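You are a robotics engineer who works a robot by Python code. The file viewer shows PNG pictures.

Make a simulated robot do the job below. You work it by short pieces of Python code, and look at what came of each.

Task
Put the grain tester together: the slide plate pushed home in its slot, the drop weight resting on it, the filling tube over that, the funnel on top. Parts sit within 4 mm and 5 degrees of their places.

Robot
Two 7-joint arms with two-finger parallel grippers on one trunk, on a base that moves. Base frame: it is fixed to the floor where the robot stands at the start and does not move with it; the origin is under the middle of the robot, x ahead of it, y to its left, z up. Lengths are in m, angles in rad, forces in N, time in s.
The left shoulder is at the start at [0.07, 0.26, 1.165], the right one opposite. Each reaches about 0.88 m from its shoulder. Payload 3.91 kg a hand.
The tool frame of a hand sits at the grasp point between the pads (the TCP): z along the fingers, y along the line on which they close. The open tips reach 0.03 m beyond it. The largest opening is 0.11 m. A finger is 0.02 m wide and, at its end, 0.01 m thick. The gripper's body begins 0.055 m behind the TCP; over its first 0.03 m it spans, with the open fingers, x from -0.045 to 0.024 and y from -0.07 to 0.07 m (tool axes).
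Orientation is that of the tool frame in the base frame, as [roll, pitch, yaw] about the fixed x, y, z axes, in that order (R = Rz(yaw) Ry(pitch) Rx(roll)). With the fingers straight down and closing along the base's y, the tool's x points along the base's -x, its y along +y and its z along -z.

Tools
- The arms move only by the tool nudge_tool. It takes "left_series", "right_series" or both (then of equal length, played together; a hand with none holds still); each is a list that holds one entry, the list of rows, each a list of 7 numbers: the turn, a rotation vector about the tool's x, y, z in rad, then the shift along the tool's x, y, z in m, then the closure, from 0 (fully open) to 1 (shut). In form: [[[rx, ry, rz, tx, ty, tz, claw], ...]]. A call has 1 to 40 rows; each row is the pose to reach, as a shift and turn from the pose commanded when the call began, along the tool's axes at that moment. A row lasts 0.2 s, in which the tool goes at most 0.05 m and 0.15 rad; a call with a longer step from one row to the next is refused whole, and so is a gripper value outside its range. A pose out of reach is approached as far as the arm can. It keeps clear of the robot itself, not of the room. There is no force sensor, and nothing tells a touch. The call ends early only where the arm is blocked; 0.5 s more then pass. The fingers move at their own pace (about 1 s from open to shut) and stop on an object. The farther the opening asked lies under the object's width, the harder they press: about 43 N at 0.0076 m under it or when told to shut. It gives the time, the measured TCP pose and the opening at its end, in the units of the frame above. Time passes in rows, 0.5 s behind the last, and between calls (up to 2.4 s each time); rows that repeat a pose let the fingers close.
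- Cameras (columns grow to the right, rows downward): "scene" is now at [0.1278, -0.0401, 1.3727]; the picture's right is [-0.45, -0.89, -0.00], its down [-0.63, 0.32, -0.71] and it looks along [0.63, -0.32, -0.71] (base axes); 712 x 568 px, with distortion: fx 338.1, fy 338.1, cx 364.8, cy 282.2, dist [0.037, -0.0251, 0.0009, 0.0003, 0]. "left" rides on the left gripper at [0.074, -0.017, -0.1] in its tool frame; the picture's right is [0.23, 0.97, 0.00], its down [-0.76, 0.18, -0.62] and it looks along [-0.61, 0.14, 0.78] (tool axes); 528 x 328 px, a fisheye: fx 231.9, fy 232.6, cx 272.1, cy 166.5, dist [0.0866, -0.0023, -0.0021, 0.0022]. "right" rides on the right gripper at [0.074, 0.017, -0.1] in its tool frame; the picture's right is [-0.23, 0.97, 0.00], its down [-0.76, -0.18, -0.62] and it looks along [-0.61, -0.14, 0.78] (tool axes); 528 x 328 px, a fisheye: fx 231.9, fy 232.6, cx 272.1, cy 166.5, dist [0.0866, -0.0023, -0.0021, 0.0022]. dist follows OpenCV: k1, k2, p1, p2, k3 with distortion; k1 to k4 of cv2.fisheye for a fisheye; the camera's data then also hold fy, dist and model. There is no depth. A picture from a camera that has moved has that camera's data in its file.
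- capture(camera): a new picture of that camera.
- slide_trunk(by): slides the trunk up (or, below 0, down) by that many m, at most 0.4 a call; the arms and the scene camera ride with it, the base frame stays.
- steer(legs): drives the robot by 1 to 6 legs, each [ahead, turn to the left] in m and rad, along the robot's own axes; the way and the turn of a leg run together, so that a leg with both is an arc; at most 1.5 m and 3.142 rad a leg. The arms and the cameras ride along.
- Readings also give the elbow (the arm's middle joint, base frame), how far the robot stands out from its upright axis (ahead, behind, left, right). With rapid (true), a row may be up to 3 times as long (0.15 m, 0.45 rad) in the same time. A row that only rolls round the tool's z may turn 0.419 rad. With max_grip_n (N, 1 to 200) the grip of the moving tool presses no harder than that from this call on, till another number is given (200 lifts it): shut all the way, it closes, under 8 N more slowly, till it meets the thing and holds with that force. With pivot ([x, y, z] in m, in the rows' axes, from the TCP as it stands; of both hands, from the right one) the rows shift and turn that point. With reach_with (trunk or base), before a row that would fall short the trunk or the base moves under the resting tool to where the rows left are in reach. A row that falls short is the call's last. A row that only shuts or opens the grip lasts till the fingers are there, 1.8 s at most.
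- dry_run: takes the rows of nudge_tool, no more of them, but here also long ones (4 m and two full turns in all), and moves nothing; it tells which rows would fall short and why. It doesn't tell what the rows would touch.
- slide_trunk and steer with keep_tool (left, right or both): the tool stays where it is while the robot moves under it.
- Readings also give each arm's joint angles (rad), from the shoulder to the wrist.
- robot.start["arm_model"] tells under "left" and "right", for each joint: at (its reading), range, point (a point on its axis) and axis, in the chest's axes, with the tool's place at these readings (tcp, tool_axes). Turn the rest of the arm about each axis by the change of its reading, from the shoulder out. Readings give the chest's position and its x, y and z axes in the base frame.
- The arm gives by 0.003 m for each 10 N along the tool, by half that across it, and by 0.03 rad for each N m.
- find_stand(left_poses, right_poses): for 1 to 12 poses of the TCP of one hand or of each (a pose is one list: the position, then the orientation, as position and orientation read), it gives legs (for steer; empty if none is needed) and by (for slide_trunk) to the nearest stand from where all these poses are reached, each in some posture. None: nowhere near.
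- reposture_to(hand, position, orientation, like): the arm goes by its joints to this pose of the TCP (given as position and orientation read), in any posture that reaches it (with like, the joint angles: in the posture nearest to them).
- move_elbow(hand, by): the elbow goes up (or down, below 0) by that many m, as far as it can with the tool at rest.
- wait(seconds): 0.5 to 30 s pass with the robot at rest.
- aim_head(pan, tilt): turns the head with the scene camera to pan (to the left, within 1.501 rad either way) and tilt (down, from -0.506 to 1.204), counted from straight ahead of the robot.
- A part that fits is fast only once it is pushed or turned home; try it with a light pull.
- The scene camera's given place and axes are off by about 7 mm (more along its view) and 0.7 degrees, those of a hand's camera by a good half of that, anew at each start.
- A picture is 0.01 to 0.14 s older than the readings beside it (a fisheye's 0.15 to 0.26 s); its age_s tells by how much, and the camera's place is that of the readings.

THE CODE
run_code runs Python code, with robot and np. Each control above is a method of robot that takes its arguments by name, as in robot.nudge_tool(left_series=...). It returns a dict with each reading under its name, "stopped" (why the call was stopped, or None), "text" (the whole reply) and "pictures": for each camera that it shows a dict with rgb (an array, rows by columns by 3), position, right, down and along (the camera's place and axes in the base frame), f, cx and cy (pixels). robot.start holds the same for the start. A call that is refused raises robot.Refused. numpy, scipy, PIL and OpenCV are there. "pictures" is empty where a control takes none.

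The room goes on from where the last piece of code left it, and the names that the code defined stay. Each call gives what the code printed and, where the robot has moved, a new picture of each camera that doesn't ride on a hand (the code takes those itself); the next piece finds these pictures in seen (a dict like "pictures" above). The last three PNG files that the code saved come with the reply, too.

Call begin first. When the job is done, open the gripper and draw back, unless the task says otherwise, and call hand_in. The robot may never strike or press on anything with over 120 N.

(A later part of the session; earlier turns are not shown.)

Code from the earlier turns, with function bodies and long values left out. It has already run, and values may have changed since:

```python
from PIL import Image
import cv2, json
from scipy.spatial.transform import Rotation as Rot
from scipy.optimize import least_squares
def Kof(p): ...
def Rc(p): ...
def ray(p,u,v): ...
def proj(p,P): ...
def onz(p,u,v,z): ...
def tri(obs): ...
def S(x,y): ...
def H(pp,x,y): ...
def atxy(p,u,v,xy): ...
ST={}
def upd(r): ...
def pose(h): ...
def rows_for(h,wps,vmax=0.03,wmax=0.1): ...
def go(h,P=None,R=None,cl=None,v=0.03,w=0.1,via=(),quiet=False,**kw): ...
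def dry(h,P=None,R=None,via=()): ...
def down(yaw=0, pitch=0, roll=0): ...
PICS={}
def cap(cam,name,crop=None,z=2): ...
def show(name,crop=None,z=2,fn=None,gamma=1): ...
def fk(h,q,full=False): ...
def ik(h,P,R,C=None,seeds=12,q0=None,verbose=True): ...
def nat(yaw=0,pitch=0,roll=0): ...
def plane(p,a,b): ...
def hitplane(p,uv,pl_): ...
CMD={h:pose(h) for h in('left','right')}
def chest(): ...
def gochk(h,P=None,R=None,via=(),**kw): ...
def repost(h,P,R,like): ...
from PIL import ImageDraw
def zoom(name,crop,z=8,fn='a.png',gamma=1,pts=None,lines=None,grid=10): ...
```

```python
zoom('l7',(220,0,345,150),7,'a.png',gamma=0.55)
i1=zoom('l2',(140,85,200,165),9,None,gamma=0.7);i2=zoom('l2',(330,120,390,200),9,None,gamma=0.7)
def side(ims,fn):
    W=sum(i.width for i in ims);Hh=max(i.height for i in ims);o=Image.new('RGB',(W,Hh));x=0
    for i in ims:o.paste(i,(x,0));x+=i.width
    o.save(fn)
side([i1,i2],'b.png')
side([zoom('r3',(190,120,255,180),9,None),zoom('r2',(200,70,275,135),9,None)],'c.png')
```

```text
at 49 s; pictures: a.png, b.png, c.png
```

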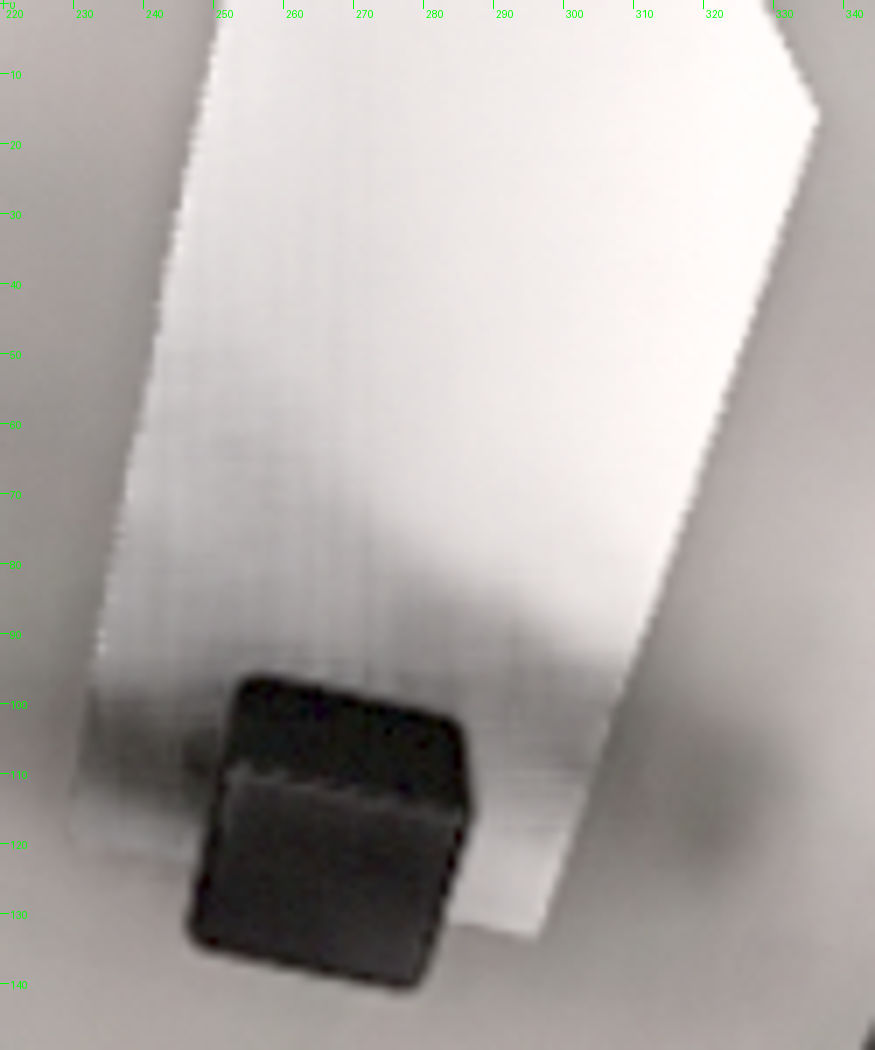

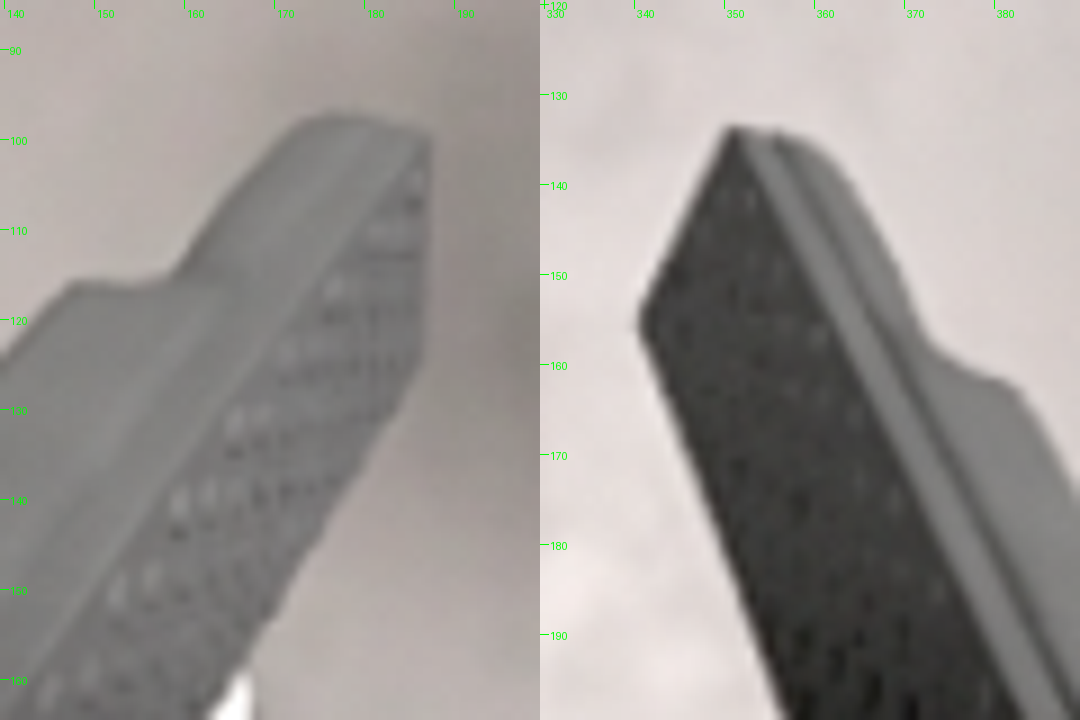

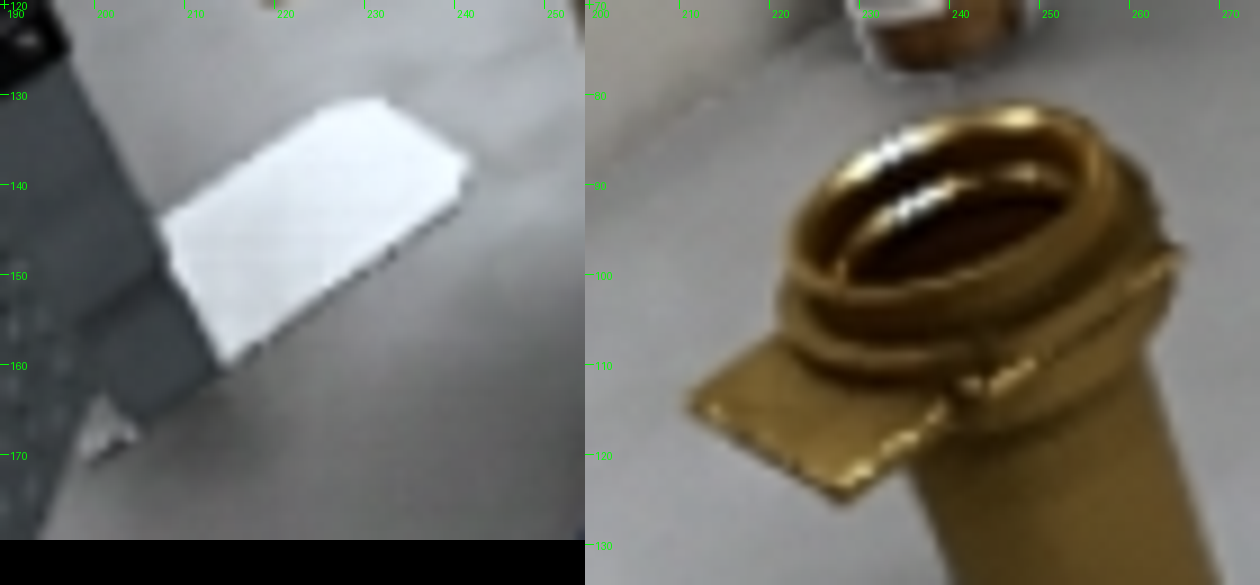

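```python
OBS=[]
def add(name,crop,z,off=0,**k):
    for n,(x,y) in k.items(): OBS.append((name,n,(x-off)/z+crop[0]-.5,y/z+crop[1]-.5))
add('r4',(195,20),9,A=(66,738),B=(697,748),C=(190,528),D=(942,500),F=(1114,272))
add('r3',(200,30),9,A=(81,529),B=(167,777),D=(515,645),F=(1052,445))
add('l4',(245,0),8,A=(483,912),B=(901,734),C=(285,672),D=(830,478),E=(80,303))
add('l2',(210,20),7,A=(194,745),B=(625,826),C=(178,503),D=(720,613),E=(247,163),F=(767,283))
add('l3',(235,20),8,A=(103,897),B=(577,988),C=(82,630),D=(716,760),E=(167,165),F=(839,328))
add('r2',(200,70),9,585,A=(685,400),B=(843,490),F=(1185,248))
add('l5',(230,10),7,p1=(112,136),p2=(192,64),p3=(516,86),p4=(587,164),p5=(552,938),p6=(104,937),k=(351,845))
add('l6',(205,25),7,p1=(66,325),p2=(101,213),p3=(424,50),p4=(537,93),p5=(860,848),p6=(437,1040),k=(634,903))
add('l7',(220,0),7,p4=(820,116),p5=(538,938),p6=(68,843),k=(329,876))
add('r3',(190,120),9,p2=(380,97),p3=(472,160),p4=(460,200),p5=(88,462))
FING={'left':[((0.01,-.055,.03),(140+432/9-.5,85+134/9-.5)),((-0.01,-.055,.03),(140+423/9-.5,85+362/9-.5)),((0.01,.055,.03),(330+(730-540)/9-.5,120+124/9-.5)),((-0.01,.055,.03),(330+(636-540)/9-.5,120+322/9-.5))]}
MN={}
for h,ns in(('left',['l2','l3','l4','l5','l6','l7']),('right',['r2','r3','r4'])):
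    ts=[];rs=[]
    for n in ns:
        P,R=PICS[n]['tcp'];ts.append(R.inv().apply(PICS[n]['position']-P));rs.append(R.inv()*Rot.from_matrix(Rc(PICS[n])))
    print(np.array(ts));MN[h]=(np.mean(ts,0),Rot.concatenate(rs).mean())
def corr(p,c):
    q=dict(p);M=Rc(p);q['position']=np.array(p['position'])+M@c[:3];M=M@Rot.from_rotvec(c[3:6]).as_matrix()
    q['right'],q['down'],q['along']=M.T;return q
def toolcam(h):
    q=dict(PICS[h[0]+'0']);q['position']=MN[h][0];q['right'],q['down'],q['along']=MN[h][1].as_matrix().T;return q
HN={'l':'left','r':'right'}
def ba(usef=True):
    names=sorted({o[1] for o in OBS});pics=sorted({o[0] for o in OBS})
    X0=[tri([(PICS[o[0]],o[2],o[3]) for o in OBS if o[1]==n])[0] for n in names]
    x0=np.r_[np.zeros(12+6*len(pics)+2),np.ravel(X0)];k0=12+6*len(pics)
    def f(x):
        c={'l':x[:6],'r':x[6:12]};X=x[k0+2:].reshape(-1,3);res=[]
        for i,pn in enumerate(pics):
            q=corr(PICS[pn],c[pn[0]]+x[12+6*i:18+6*i]);ob=[o for o in OBS if o[0]==pn]
            res.append((proj(q,X[[names.index(o[1]) for o in ob]])-np.array([o[2:] for o in ob])).ravel()/0.5)
        if usef:
          for h in FING:
            q=corr(toolcam(h),c[h[0]]);Pf=np.array([a for a,b in FING[h]]);Pf=Pf+np.c_[np.sign(Pf[:,0])*x[k0],0*Pf[:,0],np.ones(len(Pf))*x[k0+1]]
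            res.append((proj(q,Pf)-np.array([b for a,b in FING[h]])).ravel()/0.7)
        res.append(x[:12]/np.tile([.003]*3+[.006]*3,2));res.append(x[12:k0]/np.tile([.0004]*3+[.0012]*3,len(pics)));res.append(x[k0:k0+2]/0.001)
        return np.concatenate(res)
    r=least_squares(f,x0,x_scale=0.001);x=r.x;cov=np.linalg.inv(r.jac.T@r.jac);sd=np.sqrt(np.diag(cov))
    print('cost',r.cost,len(r.fun),'L',x[:6],'sd',sd[:6],'\nR',x[6:12],'sd',sd[6:12],'fing',x[k0:k0+2])
    X=dict(zip(names,x[k0+2:].reshape(-1,3)))
    for n,s in zip(names,sd[k0+2:].reshape(-1,3)):print(n,X[n],s)
    print('max res px',np.abs(r.fun[:2*len(OBS)]).max()*.5)
    return {'left':x[:6],'right':x[6:12]},X
CAL,X=ba(False);CAL,X=ba(True)
```

```text
[[ 0.0725 -0.0178 -0.0996]
 [ 0.0731 -0.0169 -0.1002]
 [ 0.0732 -0.0172 -0.1014]
 [ 0.0749 -0.0172 -0.0998]
 [ 0.0733 -0.015  -0.1001]
 [ 0.0752 -0.0165 -0.0991]]
[[ 0.0746  0.016  -0.1032]
 [ 0.0745  0.0171 -0.0996]
 [ 0.0746  0.0177 -0.0999]]
cost 61.59142333958929 170 L [ 0.003   0.0026 -0.002  -0.0036 -0.0012 -0.0037] sd [0.0011 0.0012 0.0015 0.0048 0.0046 0.0044] 
R [-0.0003  0.0028 -0.0013 -0.0012  0.0048  0.0039] sd [0.001  0.0013 0.0015 0.0028 0.0025 0.0047] fing [0. 0.]
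A [ 0.6489 -0.1756  0.9318] [0.0006 0.0008 0.001 ]
B [ 0.6456 -0.2357  0.9313] [0.0007 0.0007 0.001 ]
C [ 0.6814 -0.1695  0.9348] [0.0006 0.0007 0.001 ]
D [ 0.6769 -0.2455  0.9346] [0.0006 0.0007 0.001 ]
E [ 0.7328 -0.1723  0.9351] [0.0007 0.0008 0.0013]
F [ 0.7283 -0.2485  0.9345] [0.0007 0.0008 0.0011]
k [ 0.5833 -0.0387  0.781 ] [0.0008 0.0008 0.0017]
p1 [0.6527 0.0098 0.7568] [0.0009 0.001  0.003 ]
p2 [0.6629 0.0032 0.7606] [0.0008 0.0009 0.0018]
p3 [ 0.6733 -0.0331  0.7602] [0.0008 0.0007 0.0016]
p4 [ 0.6672 -0.0436  0.7595] [0.0008 0.0007 0.0015]
p5 [ 0.5776 -0.0693  0.7593] [0.0008 0.0008 0.0014]
p6 [ 0.5624 -0.016   0.7597] [0.0011 0.0008 0.0021]
max res px 1.911871429904977
cost 63.55614474083949 178 L [ 0.0016  0.003  -0.003  -0.0032 -0.0001 -0.0014] sd [0.0008 0.0009 0.0008 0.0045 0.0045 0.003 ] 
R [-0.0011  0.0025 -0.0015 -0.0008  0.005   0.0049] sd [0.0009 0.0012 0.0012 0.0028 0.0024 0.0046] fing [-0.0005 -0.    ]
A [ 0.6489 -0.1746  0.9321] [0.0005 0.0005 0.0009]
B [ 0.6455 -0.2348  0.9316] [0.0005 0.0006 0.0009]
C [ 0.6814 -0.1685  0.9352] [0.0005 0.0005 0.0009]
D [ 0.6768 -0.2447  0.9349] [0.0005 0.0006 0.0009]
E [ 0.733  -0.1714  0.9356] [0.0006 0.0005 0.0012]
F [ 0.7283 -0.2478  0.9349] [0.0006 0.0006 0.001 ]
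k [ 0.5831 -0.0376  0.7813] [0.0007 0.0005 0.0017]
p1 [0.6528 0.011  0.7568] [0.0007 0.0007 0.003 ]
p2 [0.663  0.0043 0.7609] [0.0006 0.0006 0.0018]
p3 [ 0.6734 -0.0322  0.7605] [0.0006 0.0005 0.0016]
p4 [ 0.6672 -0.0427  0.7598] [0.0005 0.0005 0.0015]
p5 [ 0.5774 -0.0683  0.7597] [0.0006 0.0006 0.0013]
p6 [ 0.5621 -0.0148  0.76  ] [0.001  0.0004 0.0021]
max res px 1.9321833046399775
at 49 s; pictures: none, as the robot has not moved
```

```python
MN={'left':(np.array([.074,-.017,-.1]),MN['left'][1]),'right':(np.array([.074,.017,-.1]),MN['right'][1])}
def camtcp(p,h):
    R=Rot.from_matrix(Rc(p))*MN[h][1].inv();return np.array(p['position'])-R.apply(MN[h][0]),R
P0,R0=CMD['left'];pp=[]
for i,d in enumerate([(0,0,0),(0.002,0,0),(0.002,0.002,0),(0.002,.002,0.002),(0,0,0.01),(0,0,0),(0,0,0)]):
    go('left',P0+d,R0,quiet=True);q=robot.capture(camera='left')['pictures']['left'];Pc,Rr=camtcp(q,'left')
    g=cv2.cvtColor(q['rgb'],cv2.COLOR_RGB2GRAY).astype(np.float32)
    m=g[85:150,235:300]<45;ys,xs=np.nonzero(m);u,v=xs.mean()+235,ys.mean()+85
    print(d,'read',(pose('left')[0]-P0-d)*1000,(pose('left')[1]*R0.inv()).as_rotvec()*1000,'cam',(Pc-P0-d)*1000,(Rr*R0.inv()).as_rotvec()*1000,'knob',onz(q,u,v,0.775)[:2]*1000,ST['chest position'])
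```

```text
(0, 0, 0) read [-0.5  1.3  0.5] [ 2.772  -0.1947 -3.9987] cam [ 0.7216  1.2686 -0.4135] [ 3.1724 -1.424  -3.9626] knob [586.6857 -31.0153] [0.1167, -0.2001, 1.1652]
(0.002, 0, 0) read [-0.5  1.1 -0.8] [ 2.772  -0.1947 -3.9987] cam [0.0792 1.8696 0.3422] [ 4.7831  0.3471 -3.0441] knob [586.933  -30.7546] [0.1167, -0.2002, 1.1652]
(0.002, 0.002, 0) read [-1.4 -1.5  0.5] [ 3.3592 -2.1066 -3.9961] cam [-1.1215 -0.4354 -0.2584] [ 4.1921 -1.5264 -5.3895] knob [584.8166 -30.848 ] [0.1166, -0.2002, 1.1652]
(0.002, 0.002, 0.002) read [-0.6 -1.3  0.2] [ 3.3592 -2.1066 -3.9961] cam [-0.9949  0.0521  0.1006] [ 2.854  -2.9186 -5.7207] knob [584.5597 -32.0816] [0.1165, -0.2002, 1.1652]
(0, 0, 0.01) read [-1.5  0.9 -0.1] [ 3.3592 -2.1066 -3.9961] cam [-2.2751  0.212  -0.1319] [ 3.7826 -1.354  -3.6927] knob [582.2222 -33.4837] [0.1165, -0.2003, 1.1652]
(0, 0, 0) read [ 0.3  2.2 -1.1] [ 2.772  -0.1947 -3.9987] cam [ 0.0148  2.1125 -0.6847] [ 1.0107 -0.7066 -4.8782] knob [586.9204 -30.6041] [0.1168, -0.2001, 1.1652]
(0, 0, 0) read [ 0.2  2.1 -1.2] [ 2.772  -0.1947 -3.9987] cam [-0.1271  2.12   -0.8258] [ 1.1911 -1.2272 -4.7188] knob [585.9175 -31.4473] [0.1166, -0.2002, 1.1652]
at 53 s; pictures: scene
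```

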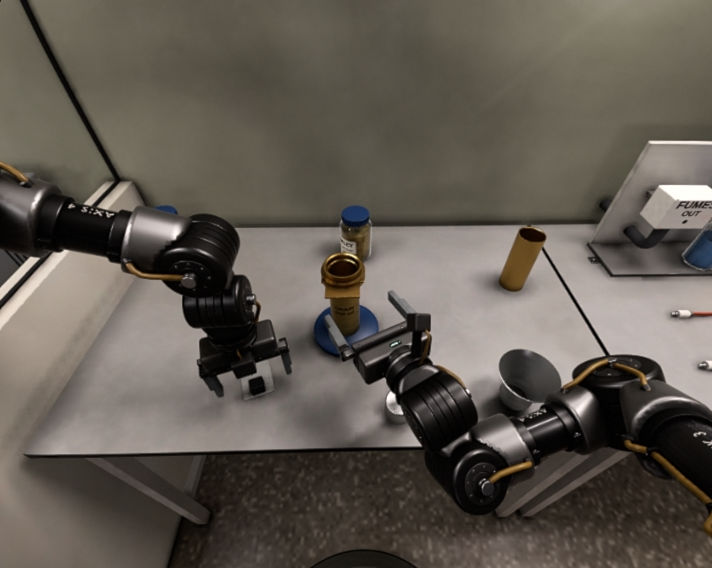

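```python
TC=np.mean([X[k] for k in 'CDEF'],0);TY=-0.056;ZL=0.932
ux=np.array([np.cos(TY),np.sin(TY),0]);uy=np.array([-np.sin(TY),np.cos(TY),0]);uz=np.array([0,0,1.])
print(TC)
def cal(name): return corr(PICS[name],CAL[HN[name[0]]]) if name[0] in 'lr' else PICS[name]
for pit in(0.25,0.4):
  for nm,P,R in[('grasp',[0.572,-0.04,0.79],nat(0.278,pit)),('pre',[0.545,-0.2,0.97],nat(TY,pit)),('home',[0.645,-0.205,0.965],nat(TY,pit))]:
    print(pit,nm);ik('left',P,R,seeds=1,q0=ST['left_joint angles'])
gochk('right',[0.665,-0.33,0.96],nat(1.3,1.4),via=[([0.61,-0.27,0.97],nat(0.6,1.4))])
for pit in(0.25,0.4):
    dry('left',[0.645,-0.205,0.965],nat(TY,pit),via=[([0.57,-0.04,0.97],nat(0.278,pit)),([0.54,-0.2,0.97],nat(TY,pit))])
```

```text
[ 0.7049 -0.2081  0.9351]
0.25 grasp
   left [ 1.65  0.35 -2.19  2.13 -1.14 -0.46  0.53] margin 0.32 elbow [0.58 0.13 1.18]
0.25 pre
   left [ 2.12 -0.   -1.98  2.14 -1.07  0.05  0.55] margin 0.37 elbow [ 0.53 -0.    1.35]
0.25 home
   left [ 2.03  0.04 -2.04  1.79 -1.09  0.11  0.18] margin 0.38 elbow [0.55 0.01 1.32]
0.4 grasp
   left [ 1.67  0.22 -2.31  2.18 -1.19 -0.61  0.74] margin 0.26 elbow [0.59 0.08 1.18]
0.4 pre
   left [ 2.16 -0.08 -2.01  2.22 -1.1  -0.11  0.69] margin 0.29 elbow [ 0.52 -0.03  1.36]
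0.4 home
   left [ 2.05  0.02 -2.05  1.89 -1.1  -0.07  0.29] margin 0.36 elbow [0.55 0.   1.33]
right at [ 0.6632 -0.3286  0.962 ] err [-0.0018  0.0014  0.002 ] rot err [ 0.002  -0.0041 -0.0023] open 0.11 t 55.1
   q [1.55, 0.714, -2.159, 1.778, 0.365, 0.321, -1.773] elbow [0.4464, -0.7217, 1.1448]
every row is in reach
every row is in reach
at 55 s; pictures: scene
```

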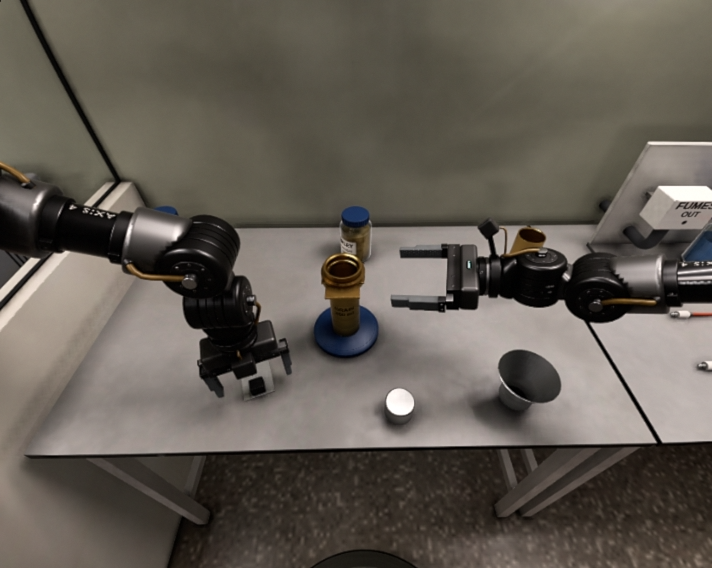

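```python
PY=0.278;PIT=0.35
px=np.array([np.cos(PY),np.sin(PY),0]);py=np.array([-np.sin(PY),np.cos(PY),0])
Rg=nat(PY,PIT);K=np.array([0.5831,-0.0376,0.76])
tip=K+0.002*px+0.0065*uz
Pg=tip-Rg.apply([0,0,0.03]);print(Pg)
gochk('left',Pg+[0,0,0.014],Rg,cl=0.55,via=[(Pg+[0,0,0.03],Rg)],v=0.01)
cap('left','l8')
q=cal('l8')
zoom('l8',(190,0,360,170),6,'a.png',gamma=0.7,pts=proj(q,[X[k] for k in['p1','p2','p3','p4','p5','p6','k']]))
cap('right','r5')
```

```text
[ 0.5751 -0.0399  0.7947]
left at [ 0.5734 -0.0388  0.8087] err [-0.0017  0.0011  0.    ] rot err [0.0005 0.0002 0.0002] open 0.05 t 56.7
   q [1.66, 0.309, -2.192, 2.194, -1.244, -0.546, 0.665] elbow [0.5836, 0.114, 1.1831]
at 57 s; pictures: scene, l8.png, a.png, r5.png
```

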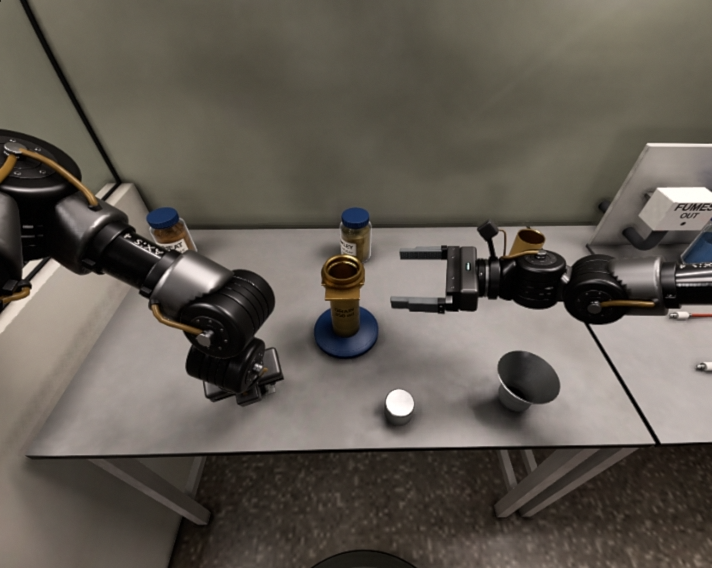

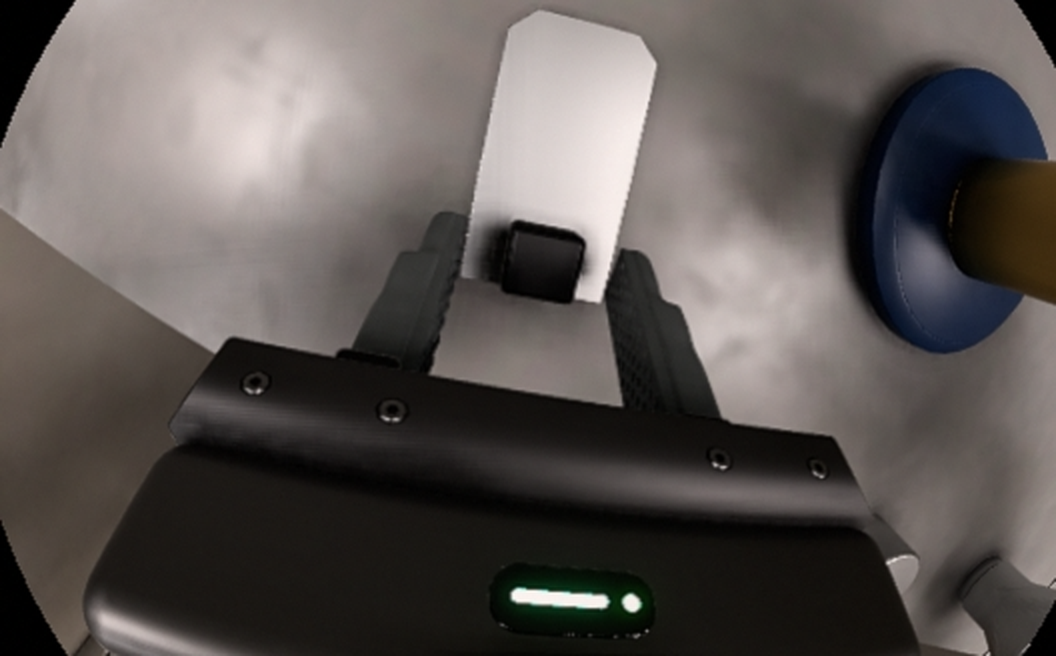

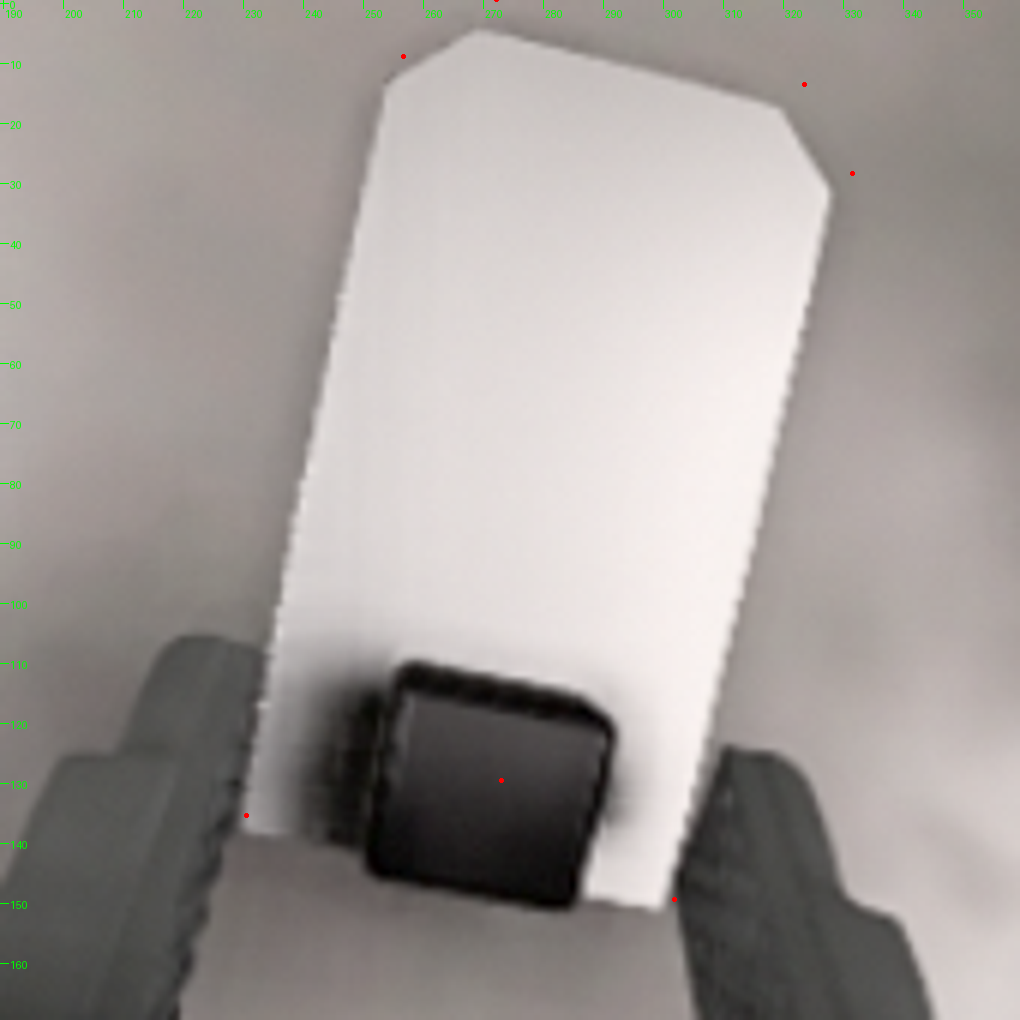

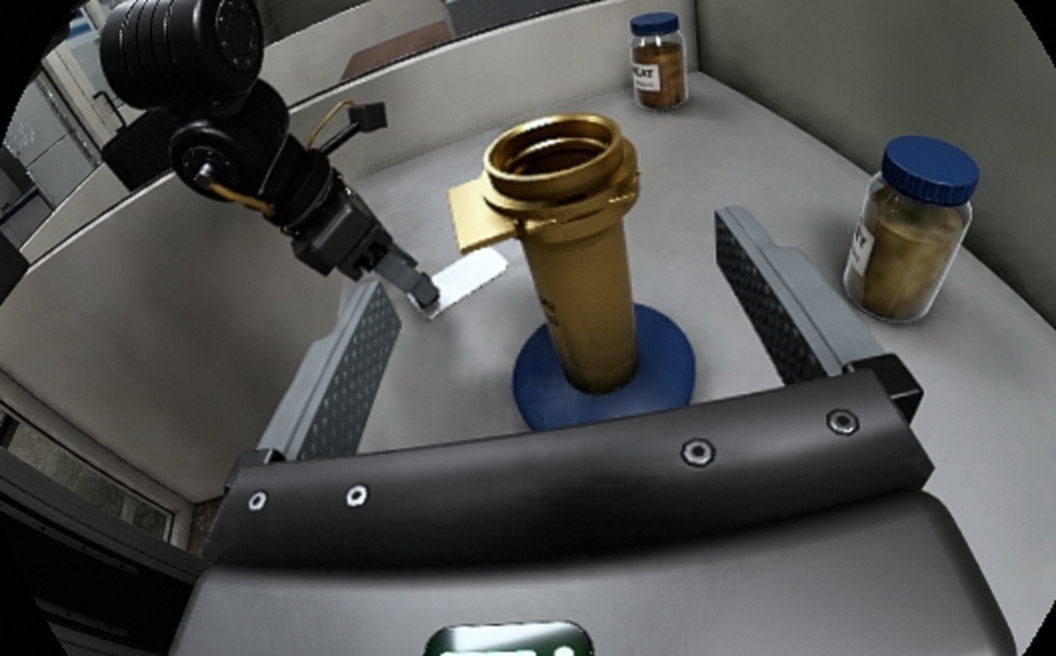

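```python
def cap(cam,name,crop=None,z=2,wait=True,save=True):
    if wait: upd(robot.wait(seconds=0.5))
    p=robot.capture(camera=cam)['pictures'][cam];p['tcp']=pose(cam) if cam!='scene' else None;PICS[name]=p
    if save: show(name,crop,z)
    return p
cap('left','l9',save=False);q=cal('l9')
print(PICS['l8']['position'],PICS['l9']['position'],PICS['l8']['along'],PICS['l9']['along'],pose('left')[0])
zoom('l9',(190,0,360,170),6,'a.png',gamma=0.7,pts=proj(q,[X[k] for k in['p1','p2','p3','p4','p5','p6','k']]))
zoom('r5',(190,50,330,170),8,'b.png',gamma=0.9,pts=proj(cal('r5'),list(X.values())))
```

```text
[ 0.6018 -0.012   0.9273] [ 0.6021 -0.0119  0.9276] [-0.2516 -0.2194 -0.9427] [-0.2515 -0.2201 -0.9425] [ 0.5738 -0.0388  0.809 ]
at 57 s; pictures: scene, a.png, b.png
```

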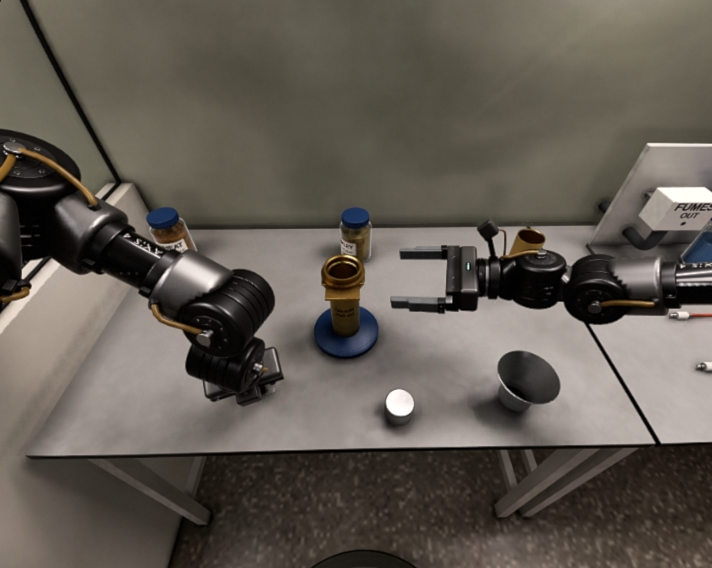

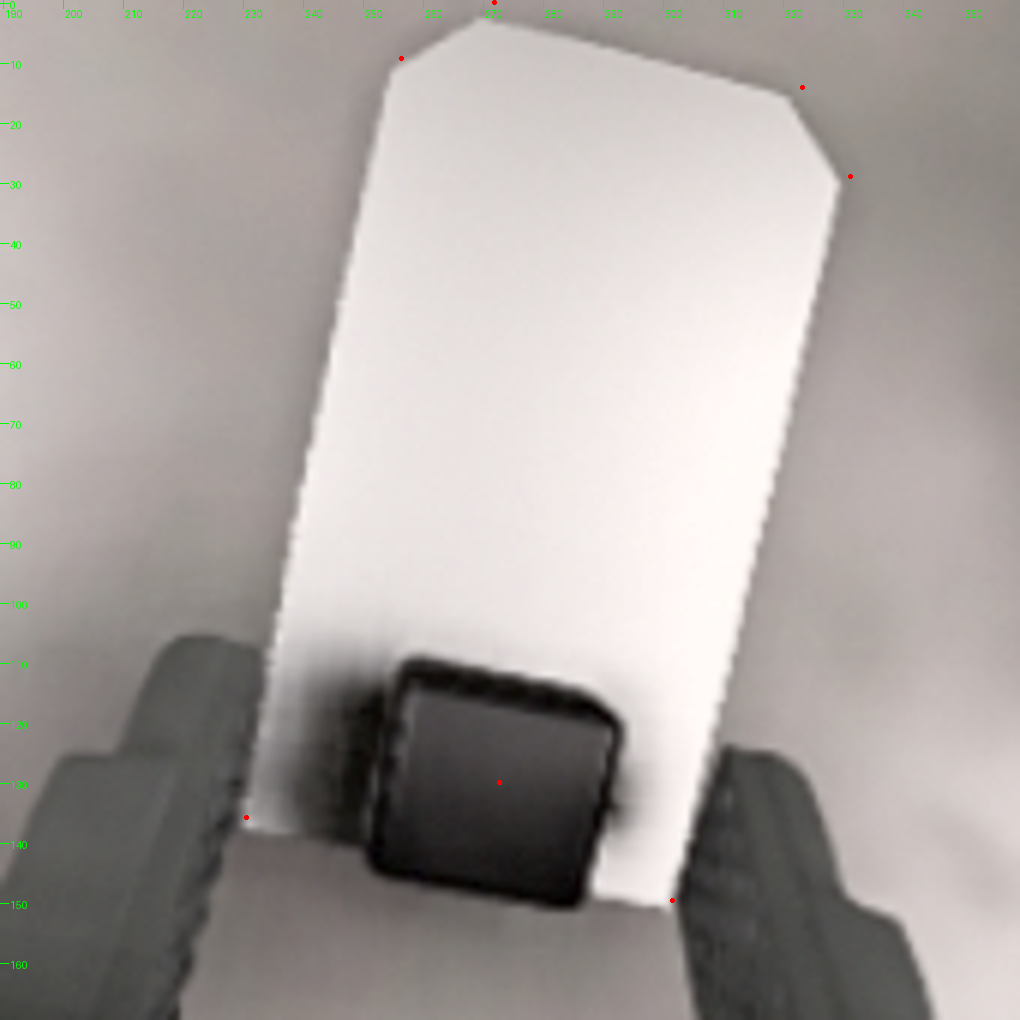

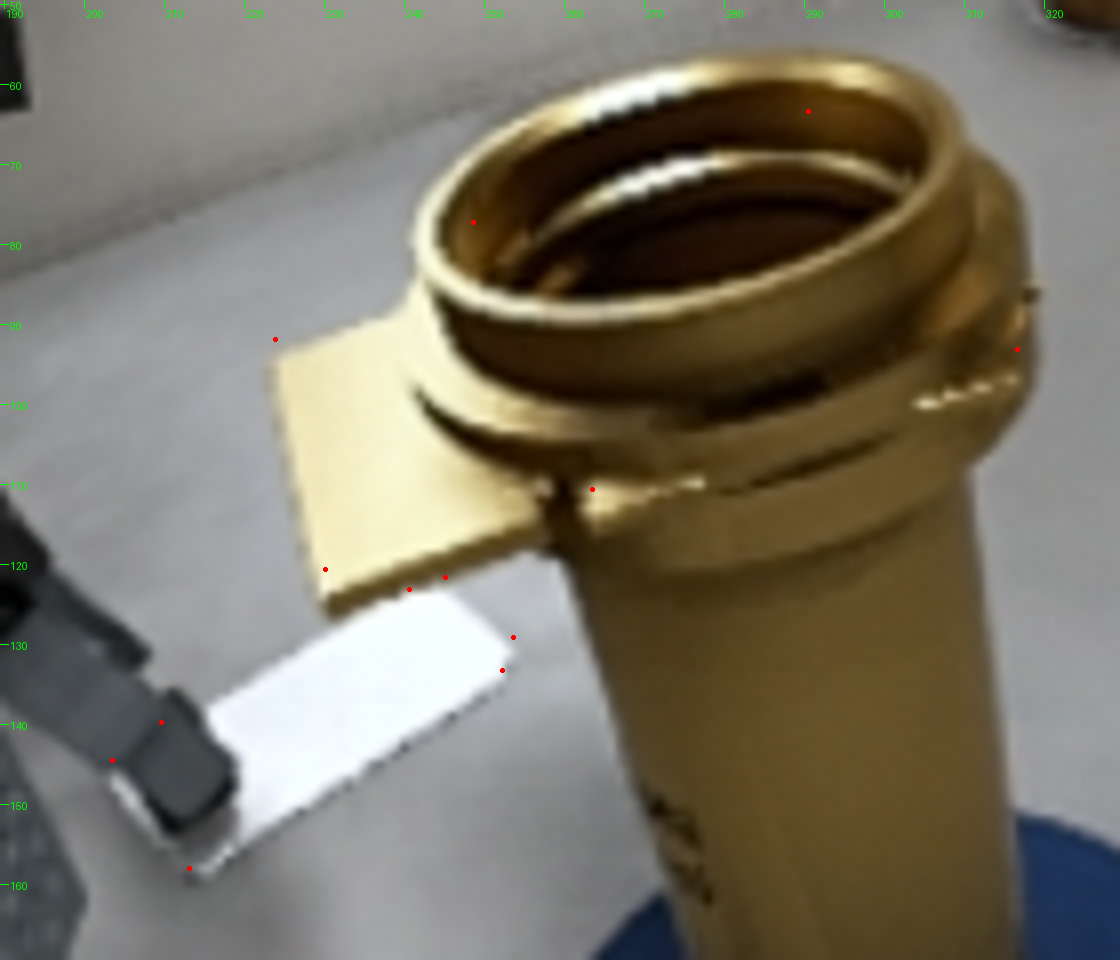

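```python
OLD=list(OBS);OBS=[]
add('l9',(190,0),6,p1=(392,72),p2=(483,16),p3=(790,96),p4=(841,184),p5=(677,908),p6=(243,826),k=(497,789))
add('r5',(190,50),8,A=(272,361),B=(326,598),D=(588,510),F=(1019,378),p3=(517,651),p4=(503,682),p5=(193,882))
def retake(h,old,new):
    cap(h,new,save=False)
    ob=[o for o in OLD if o[0]==old]
    g0=cv2.cvtColor(PICS[old]['rgb'],cv2.COLOR_RGB2GRAY);g1=cv2.cvtColor(PICS[new]['rgb'],cv2.COLOR_RGB2GRAY)
    def nrm(g):
        g=g.astype(np.float32);g=(g-cv2.GaussianBlur(g,(0,0),6))/(cv2.GaussianBlur(g,(0,0),6)+20);return np.clip(128+200*g,0,255).astype(np.uint8)
    p0=np.array([o[2:] for o in ob],np.float32).reshape(-1,1,2)
    p1,st,er=cv2.calcOpticalFlowPyrLK(nrm(g0),nrm(g1),p0,None,winSize=(13,13),maxLevel=2)
    print(new,(p1-p0).reshape(-1,2).round(1).tolist())
    for o,pp,s in zip(ob,p1.reshape(-1,2),st):
        if s: OBS.append((new,o[1],float(pp[0]),float(pp[1])))
gochk('left',[0.585,-0.04,0.82],nat(0.3,0.0,0.0),via=[(Pg+[0,0,0.035],Rg)],cl=0);retake('left','l7','l7b')
gochk('left',[0.60,-0.02,0.82],nat(-0.4,0.3,0.0));retake('left','l6','l6b')
gochk('left',[0.57,-0.03,0.83],nat(0.1,0.4));retake('left','l5','l5b')
gochk('right',[0.665,-0.305,0.93],nat(1.2,1.45));retake('right','r3','r3b')
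```

```text
left at [ 0.5842 -0.0388  0.8206] err [-0.0008  0.0012  0.0006] rot err [-0.0028 -0.003  -0.    ] open 0.1101 t 59.1
   q [1.676, 0.475, -2.075, 1.998, -1.115, -0.099, 0.293] elbow [0.5703, 0.1704, 1.1916]
l7b [[1.2999999523162842, 2.200000047683716], [0.6000000238418579, 1.7000000476837158], [7.199999809265137, 3.9000000953674316], [1.100000023841858, 2.5]]
left at [ 0.5998 -0.0183  0.82  ] err [-0.0002  0.0017  0.    ] rot err [ 0.0014 -0.0006 -0.0035] open 0.1101 t 61.8
   q [1.662, 0.62, -2.128, 2.149, -0.965, -0.475, -0.471] elbow [0.5497, 0.2198, 1.1866]
l6b [[1.5, 1.7999999523162842], [1.399999976158142, 1.7000000476837158], [0.699999988079071, 1.0], [0.699999988079071, 0.699999988079071], [2.4000000953674316, -0.5], [-1.100000023841858, 1.600000023841858], [-0.5, 0.800000011920929]]
left at [ 0.5702 -0.0289  0.83  ] err [0.0002 0.0011 0.    ] rot err [-0.0034  0.0007 -0.0074] open 0.1101 t 64.5
   q [1.702, 0.356, -2.215, 2.293, -1.222, -0.637, 0.518] elbow [0.5802, 0.1272, 1.2]
l5b [[0.20000000298023224, -1.5], [0.20000000298023224, -1.899999976158142], [0.10000000149011612, -1.899999976158142], [0.0, -2.0999999046325684], [1.100000023841858, -2.5999999046325684], [-0.6000000238418579, 1.100000023841858], [0.6000000238418579, -0.8999999761581421]]
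right at [ 0.665  -0.3053  0.9312] err [ 0.     -0.0003  0.0012] rot err [-0.0011 -0.     -0.0056] open 0.11 t 65.9
   q [1.407, 0.66, -2.126, 1.768, 0.452, 0.176, -1.848] elbow [0.4531, -0.7019, 1.1063]
r3b [[-3.200000047683716, 0.10000000149011612], [-3.4000000953674316, 0.699999988079071], [-2.4000000953674316, -0.20000000298023224], [-0.30000001192092896, -0.5], [-0.6000000238418579, 0.4000000059604645], [-0.800000011920929, 0.6000000238418579], [-0.8999999761581421, 0.699999988079071], [-0.699999988079071, 1.600000023841858]]
at 66 s; pictures: scene
```

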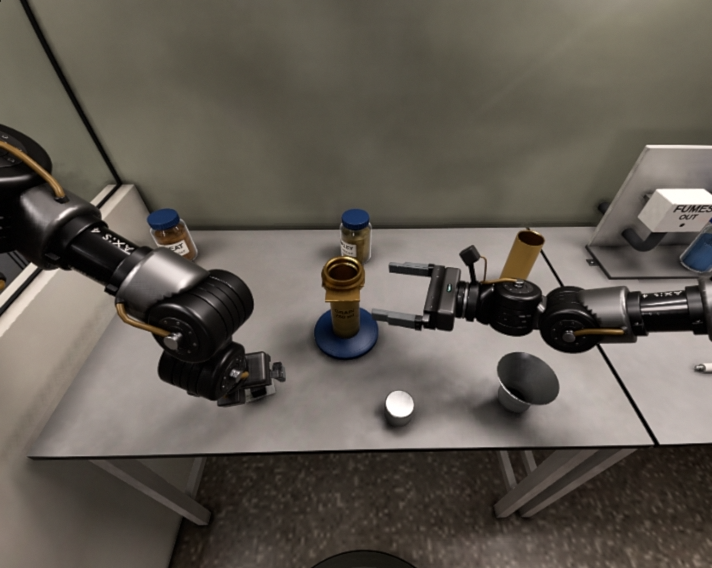

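```python
OBS=[o for o in OBS if not(o[1]=='p6' and o[0].endswith('b'))]
gochk('right',[0.625,-0.265,0.925],nat(0.65,1.45))
print(ST['right_elbow'])
if ST['right_elbow'][2]>1.02:
    gochk('right',[0.61,-0.245,0.92],nat(0.4,1.45));retake('right','r4','r4b')
else: cap('right','r4c')
```

```text
right at [ 0.6258 -0.266   0.9273] err [ 0.0008 -0.001   0.0023] rot err [ 0.0009 -0.0006 -0.0004] open 0.11 t 68.1
   q [1.121, 0.543, -1.997, 2.121, 0.846, -0.681, -2.353] elbow [0.4468, -0.6652, 1.0142]
[0.4468, -0.6652, 1.0142]
at 69 s; pictures: scene, r4c.png
```

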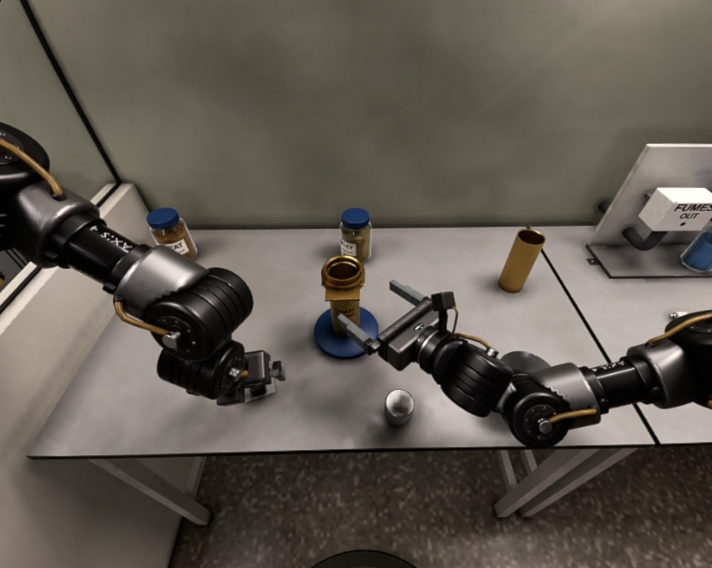

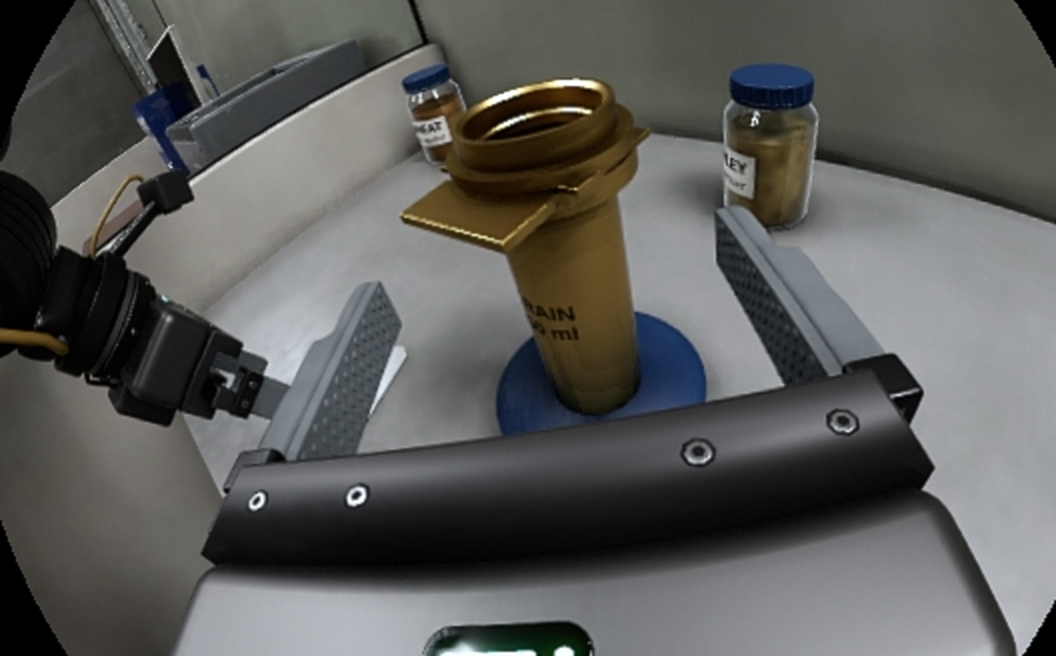

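```python
gochk('right',[0.64,-0.40,1.0],nat(1.2,1.2),via=[([0.63,-0.31,0.96],nat(0.85,1.4))])
cap('right','r6',save=False)
gochk('left',[0.63,-0.12,0.99],nat(-0.7,0.8),via=[([0.57,-0.05,0.98],nat(-0.3,0.5))]);retake('left','l4','l4b')
gochk('left',[0.67,-0.19,1.03],nat(-0.07,0.2),via=[([0.63,-0.13,1.03],nat(-0.5,0.6))]);retake('left','l3','l3b')
gochk('left',[0.62,-0.2,1.02],nat(-0.07,0.7));retake('left','l2','l2b')
zoom('r4c',(195,30,330,130),9,'a.png',gamma=0.7)
c_=proj(cal('r6'),[TC])[0].astype(int);cr6=(c_[0]-60,max(0,c_[1]-45),c_[0]+60,c_[1]+45);print(cr6)
zoom('r6',cr6,9,'b.png',gamma=0.8)
side([zoom('r6',(160,130,215,190),9,None,gamma=0.7),zoom('r6',(345,92,400,152),9,None,gamma=0.7)],'c.png')
```

```text
right at [ 0.6378 -0.4004  1.    ] err [-0.0022 -0.0004  0.    ] rot err [-0.0003 -0.0036 -0.0079] open 0.11 t 70.6
   q [1.747, 0.935, -2.135, 1.984, 0.028, 0.23, -1.74] elbow [0.3809, -0.7757, 1.1945]
left at [ 0.6306 -0.1184  0.9914] err [0.0006 0.0016 0.0014] rot err [-0.0006 -0.0035 -0.0051] open 0.1101 t 74.4
   q [1.983, 0.606, -2.089, 2.346, -0.688, -0.625, -0.66] elbow [0.528, 0.2175, 1.2866]
l4b [[-0.5, 1.2999999523162842], [-1.0, 0.800000011920929], [-0.6000000238418579, 1.7000000476837158], [-1.5, 1.2000000476837158], [-1.0, 2.0999999046325684]]
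left at [ 0.6696 -0.1891  1.0292] err [-0.0004  0.0009 -0.0008] rot err [ 0.0025 -0.0012 -0.0045] open 0.1101 t 77.2
   q [2.157, 0.082, -2.075, 1.696, -1.063, 0.325, 0.04] elbow [0.5309, 0.0282, 1.3691]
l3b [[2.5, -0.10000000149011612], [2.9000000953674316, 1.0], [3.0999999046325684, -0.8999999761581421], [3.0999999046325684, 0.4000000059604645], [2.9000000953674316, -0.10000000149011612], [3.299999952316284, 0.0]]
left at [ 0.6211 -0.1996  1.0185] err [ 0.0011  0.0004 -0.0015] rot err [-0.003  -0.0038 -0.0053] open 0.1101 t 79.1
   q [2.229, -0.077, -2.087, 2.168, -1.164, -0.314, 0.632] elbow [0.513, -0.0302, 1.3861]
l2b [[-1.399999976158142, 1.399999976158142], [-0.800000011920929, 1.399999976158142], [-1.2999999523162842, 1.100000023841858], [-0.8999999761581421, 1.2000000476837158], [-1.2999999523162842, 1.0], [-1.100000023841858, 1.100000023841858]]
(np.int64(202), np.int64(9), np.int64(322), np.int64(99))
at 80 s; pictures: scene, a.png, b.png, c.png
```

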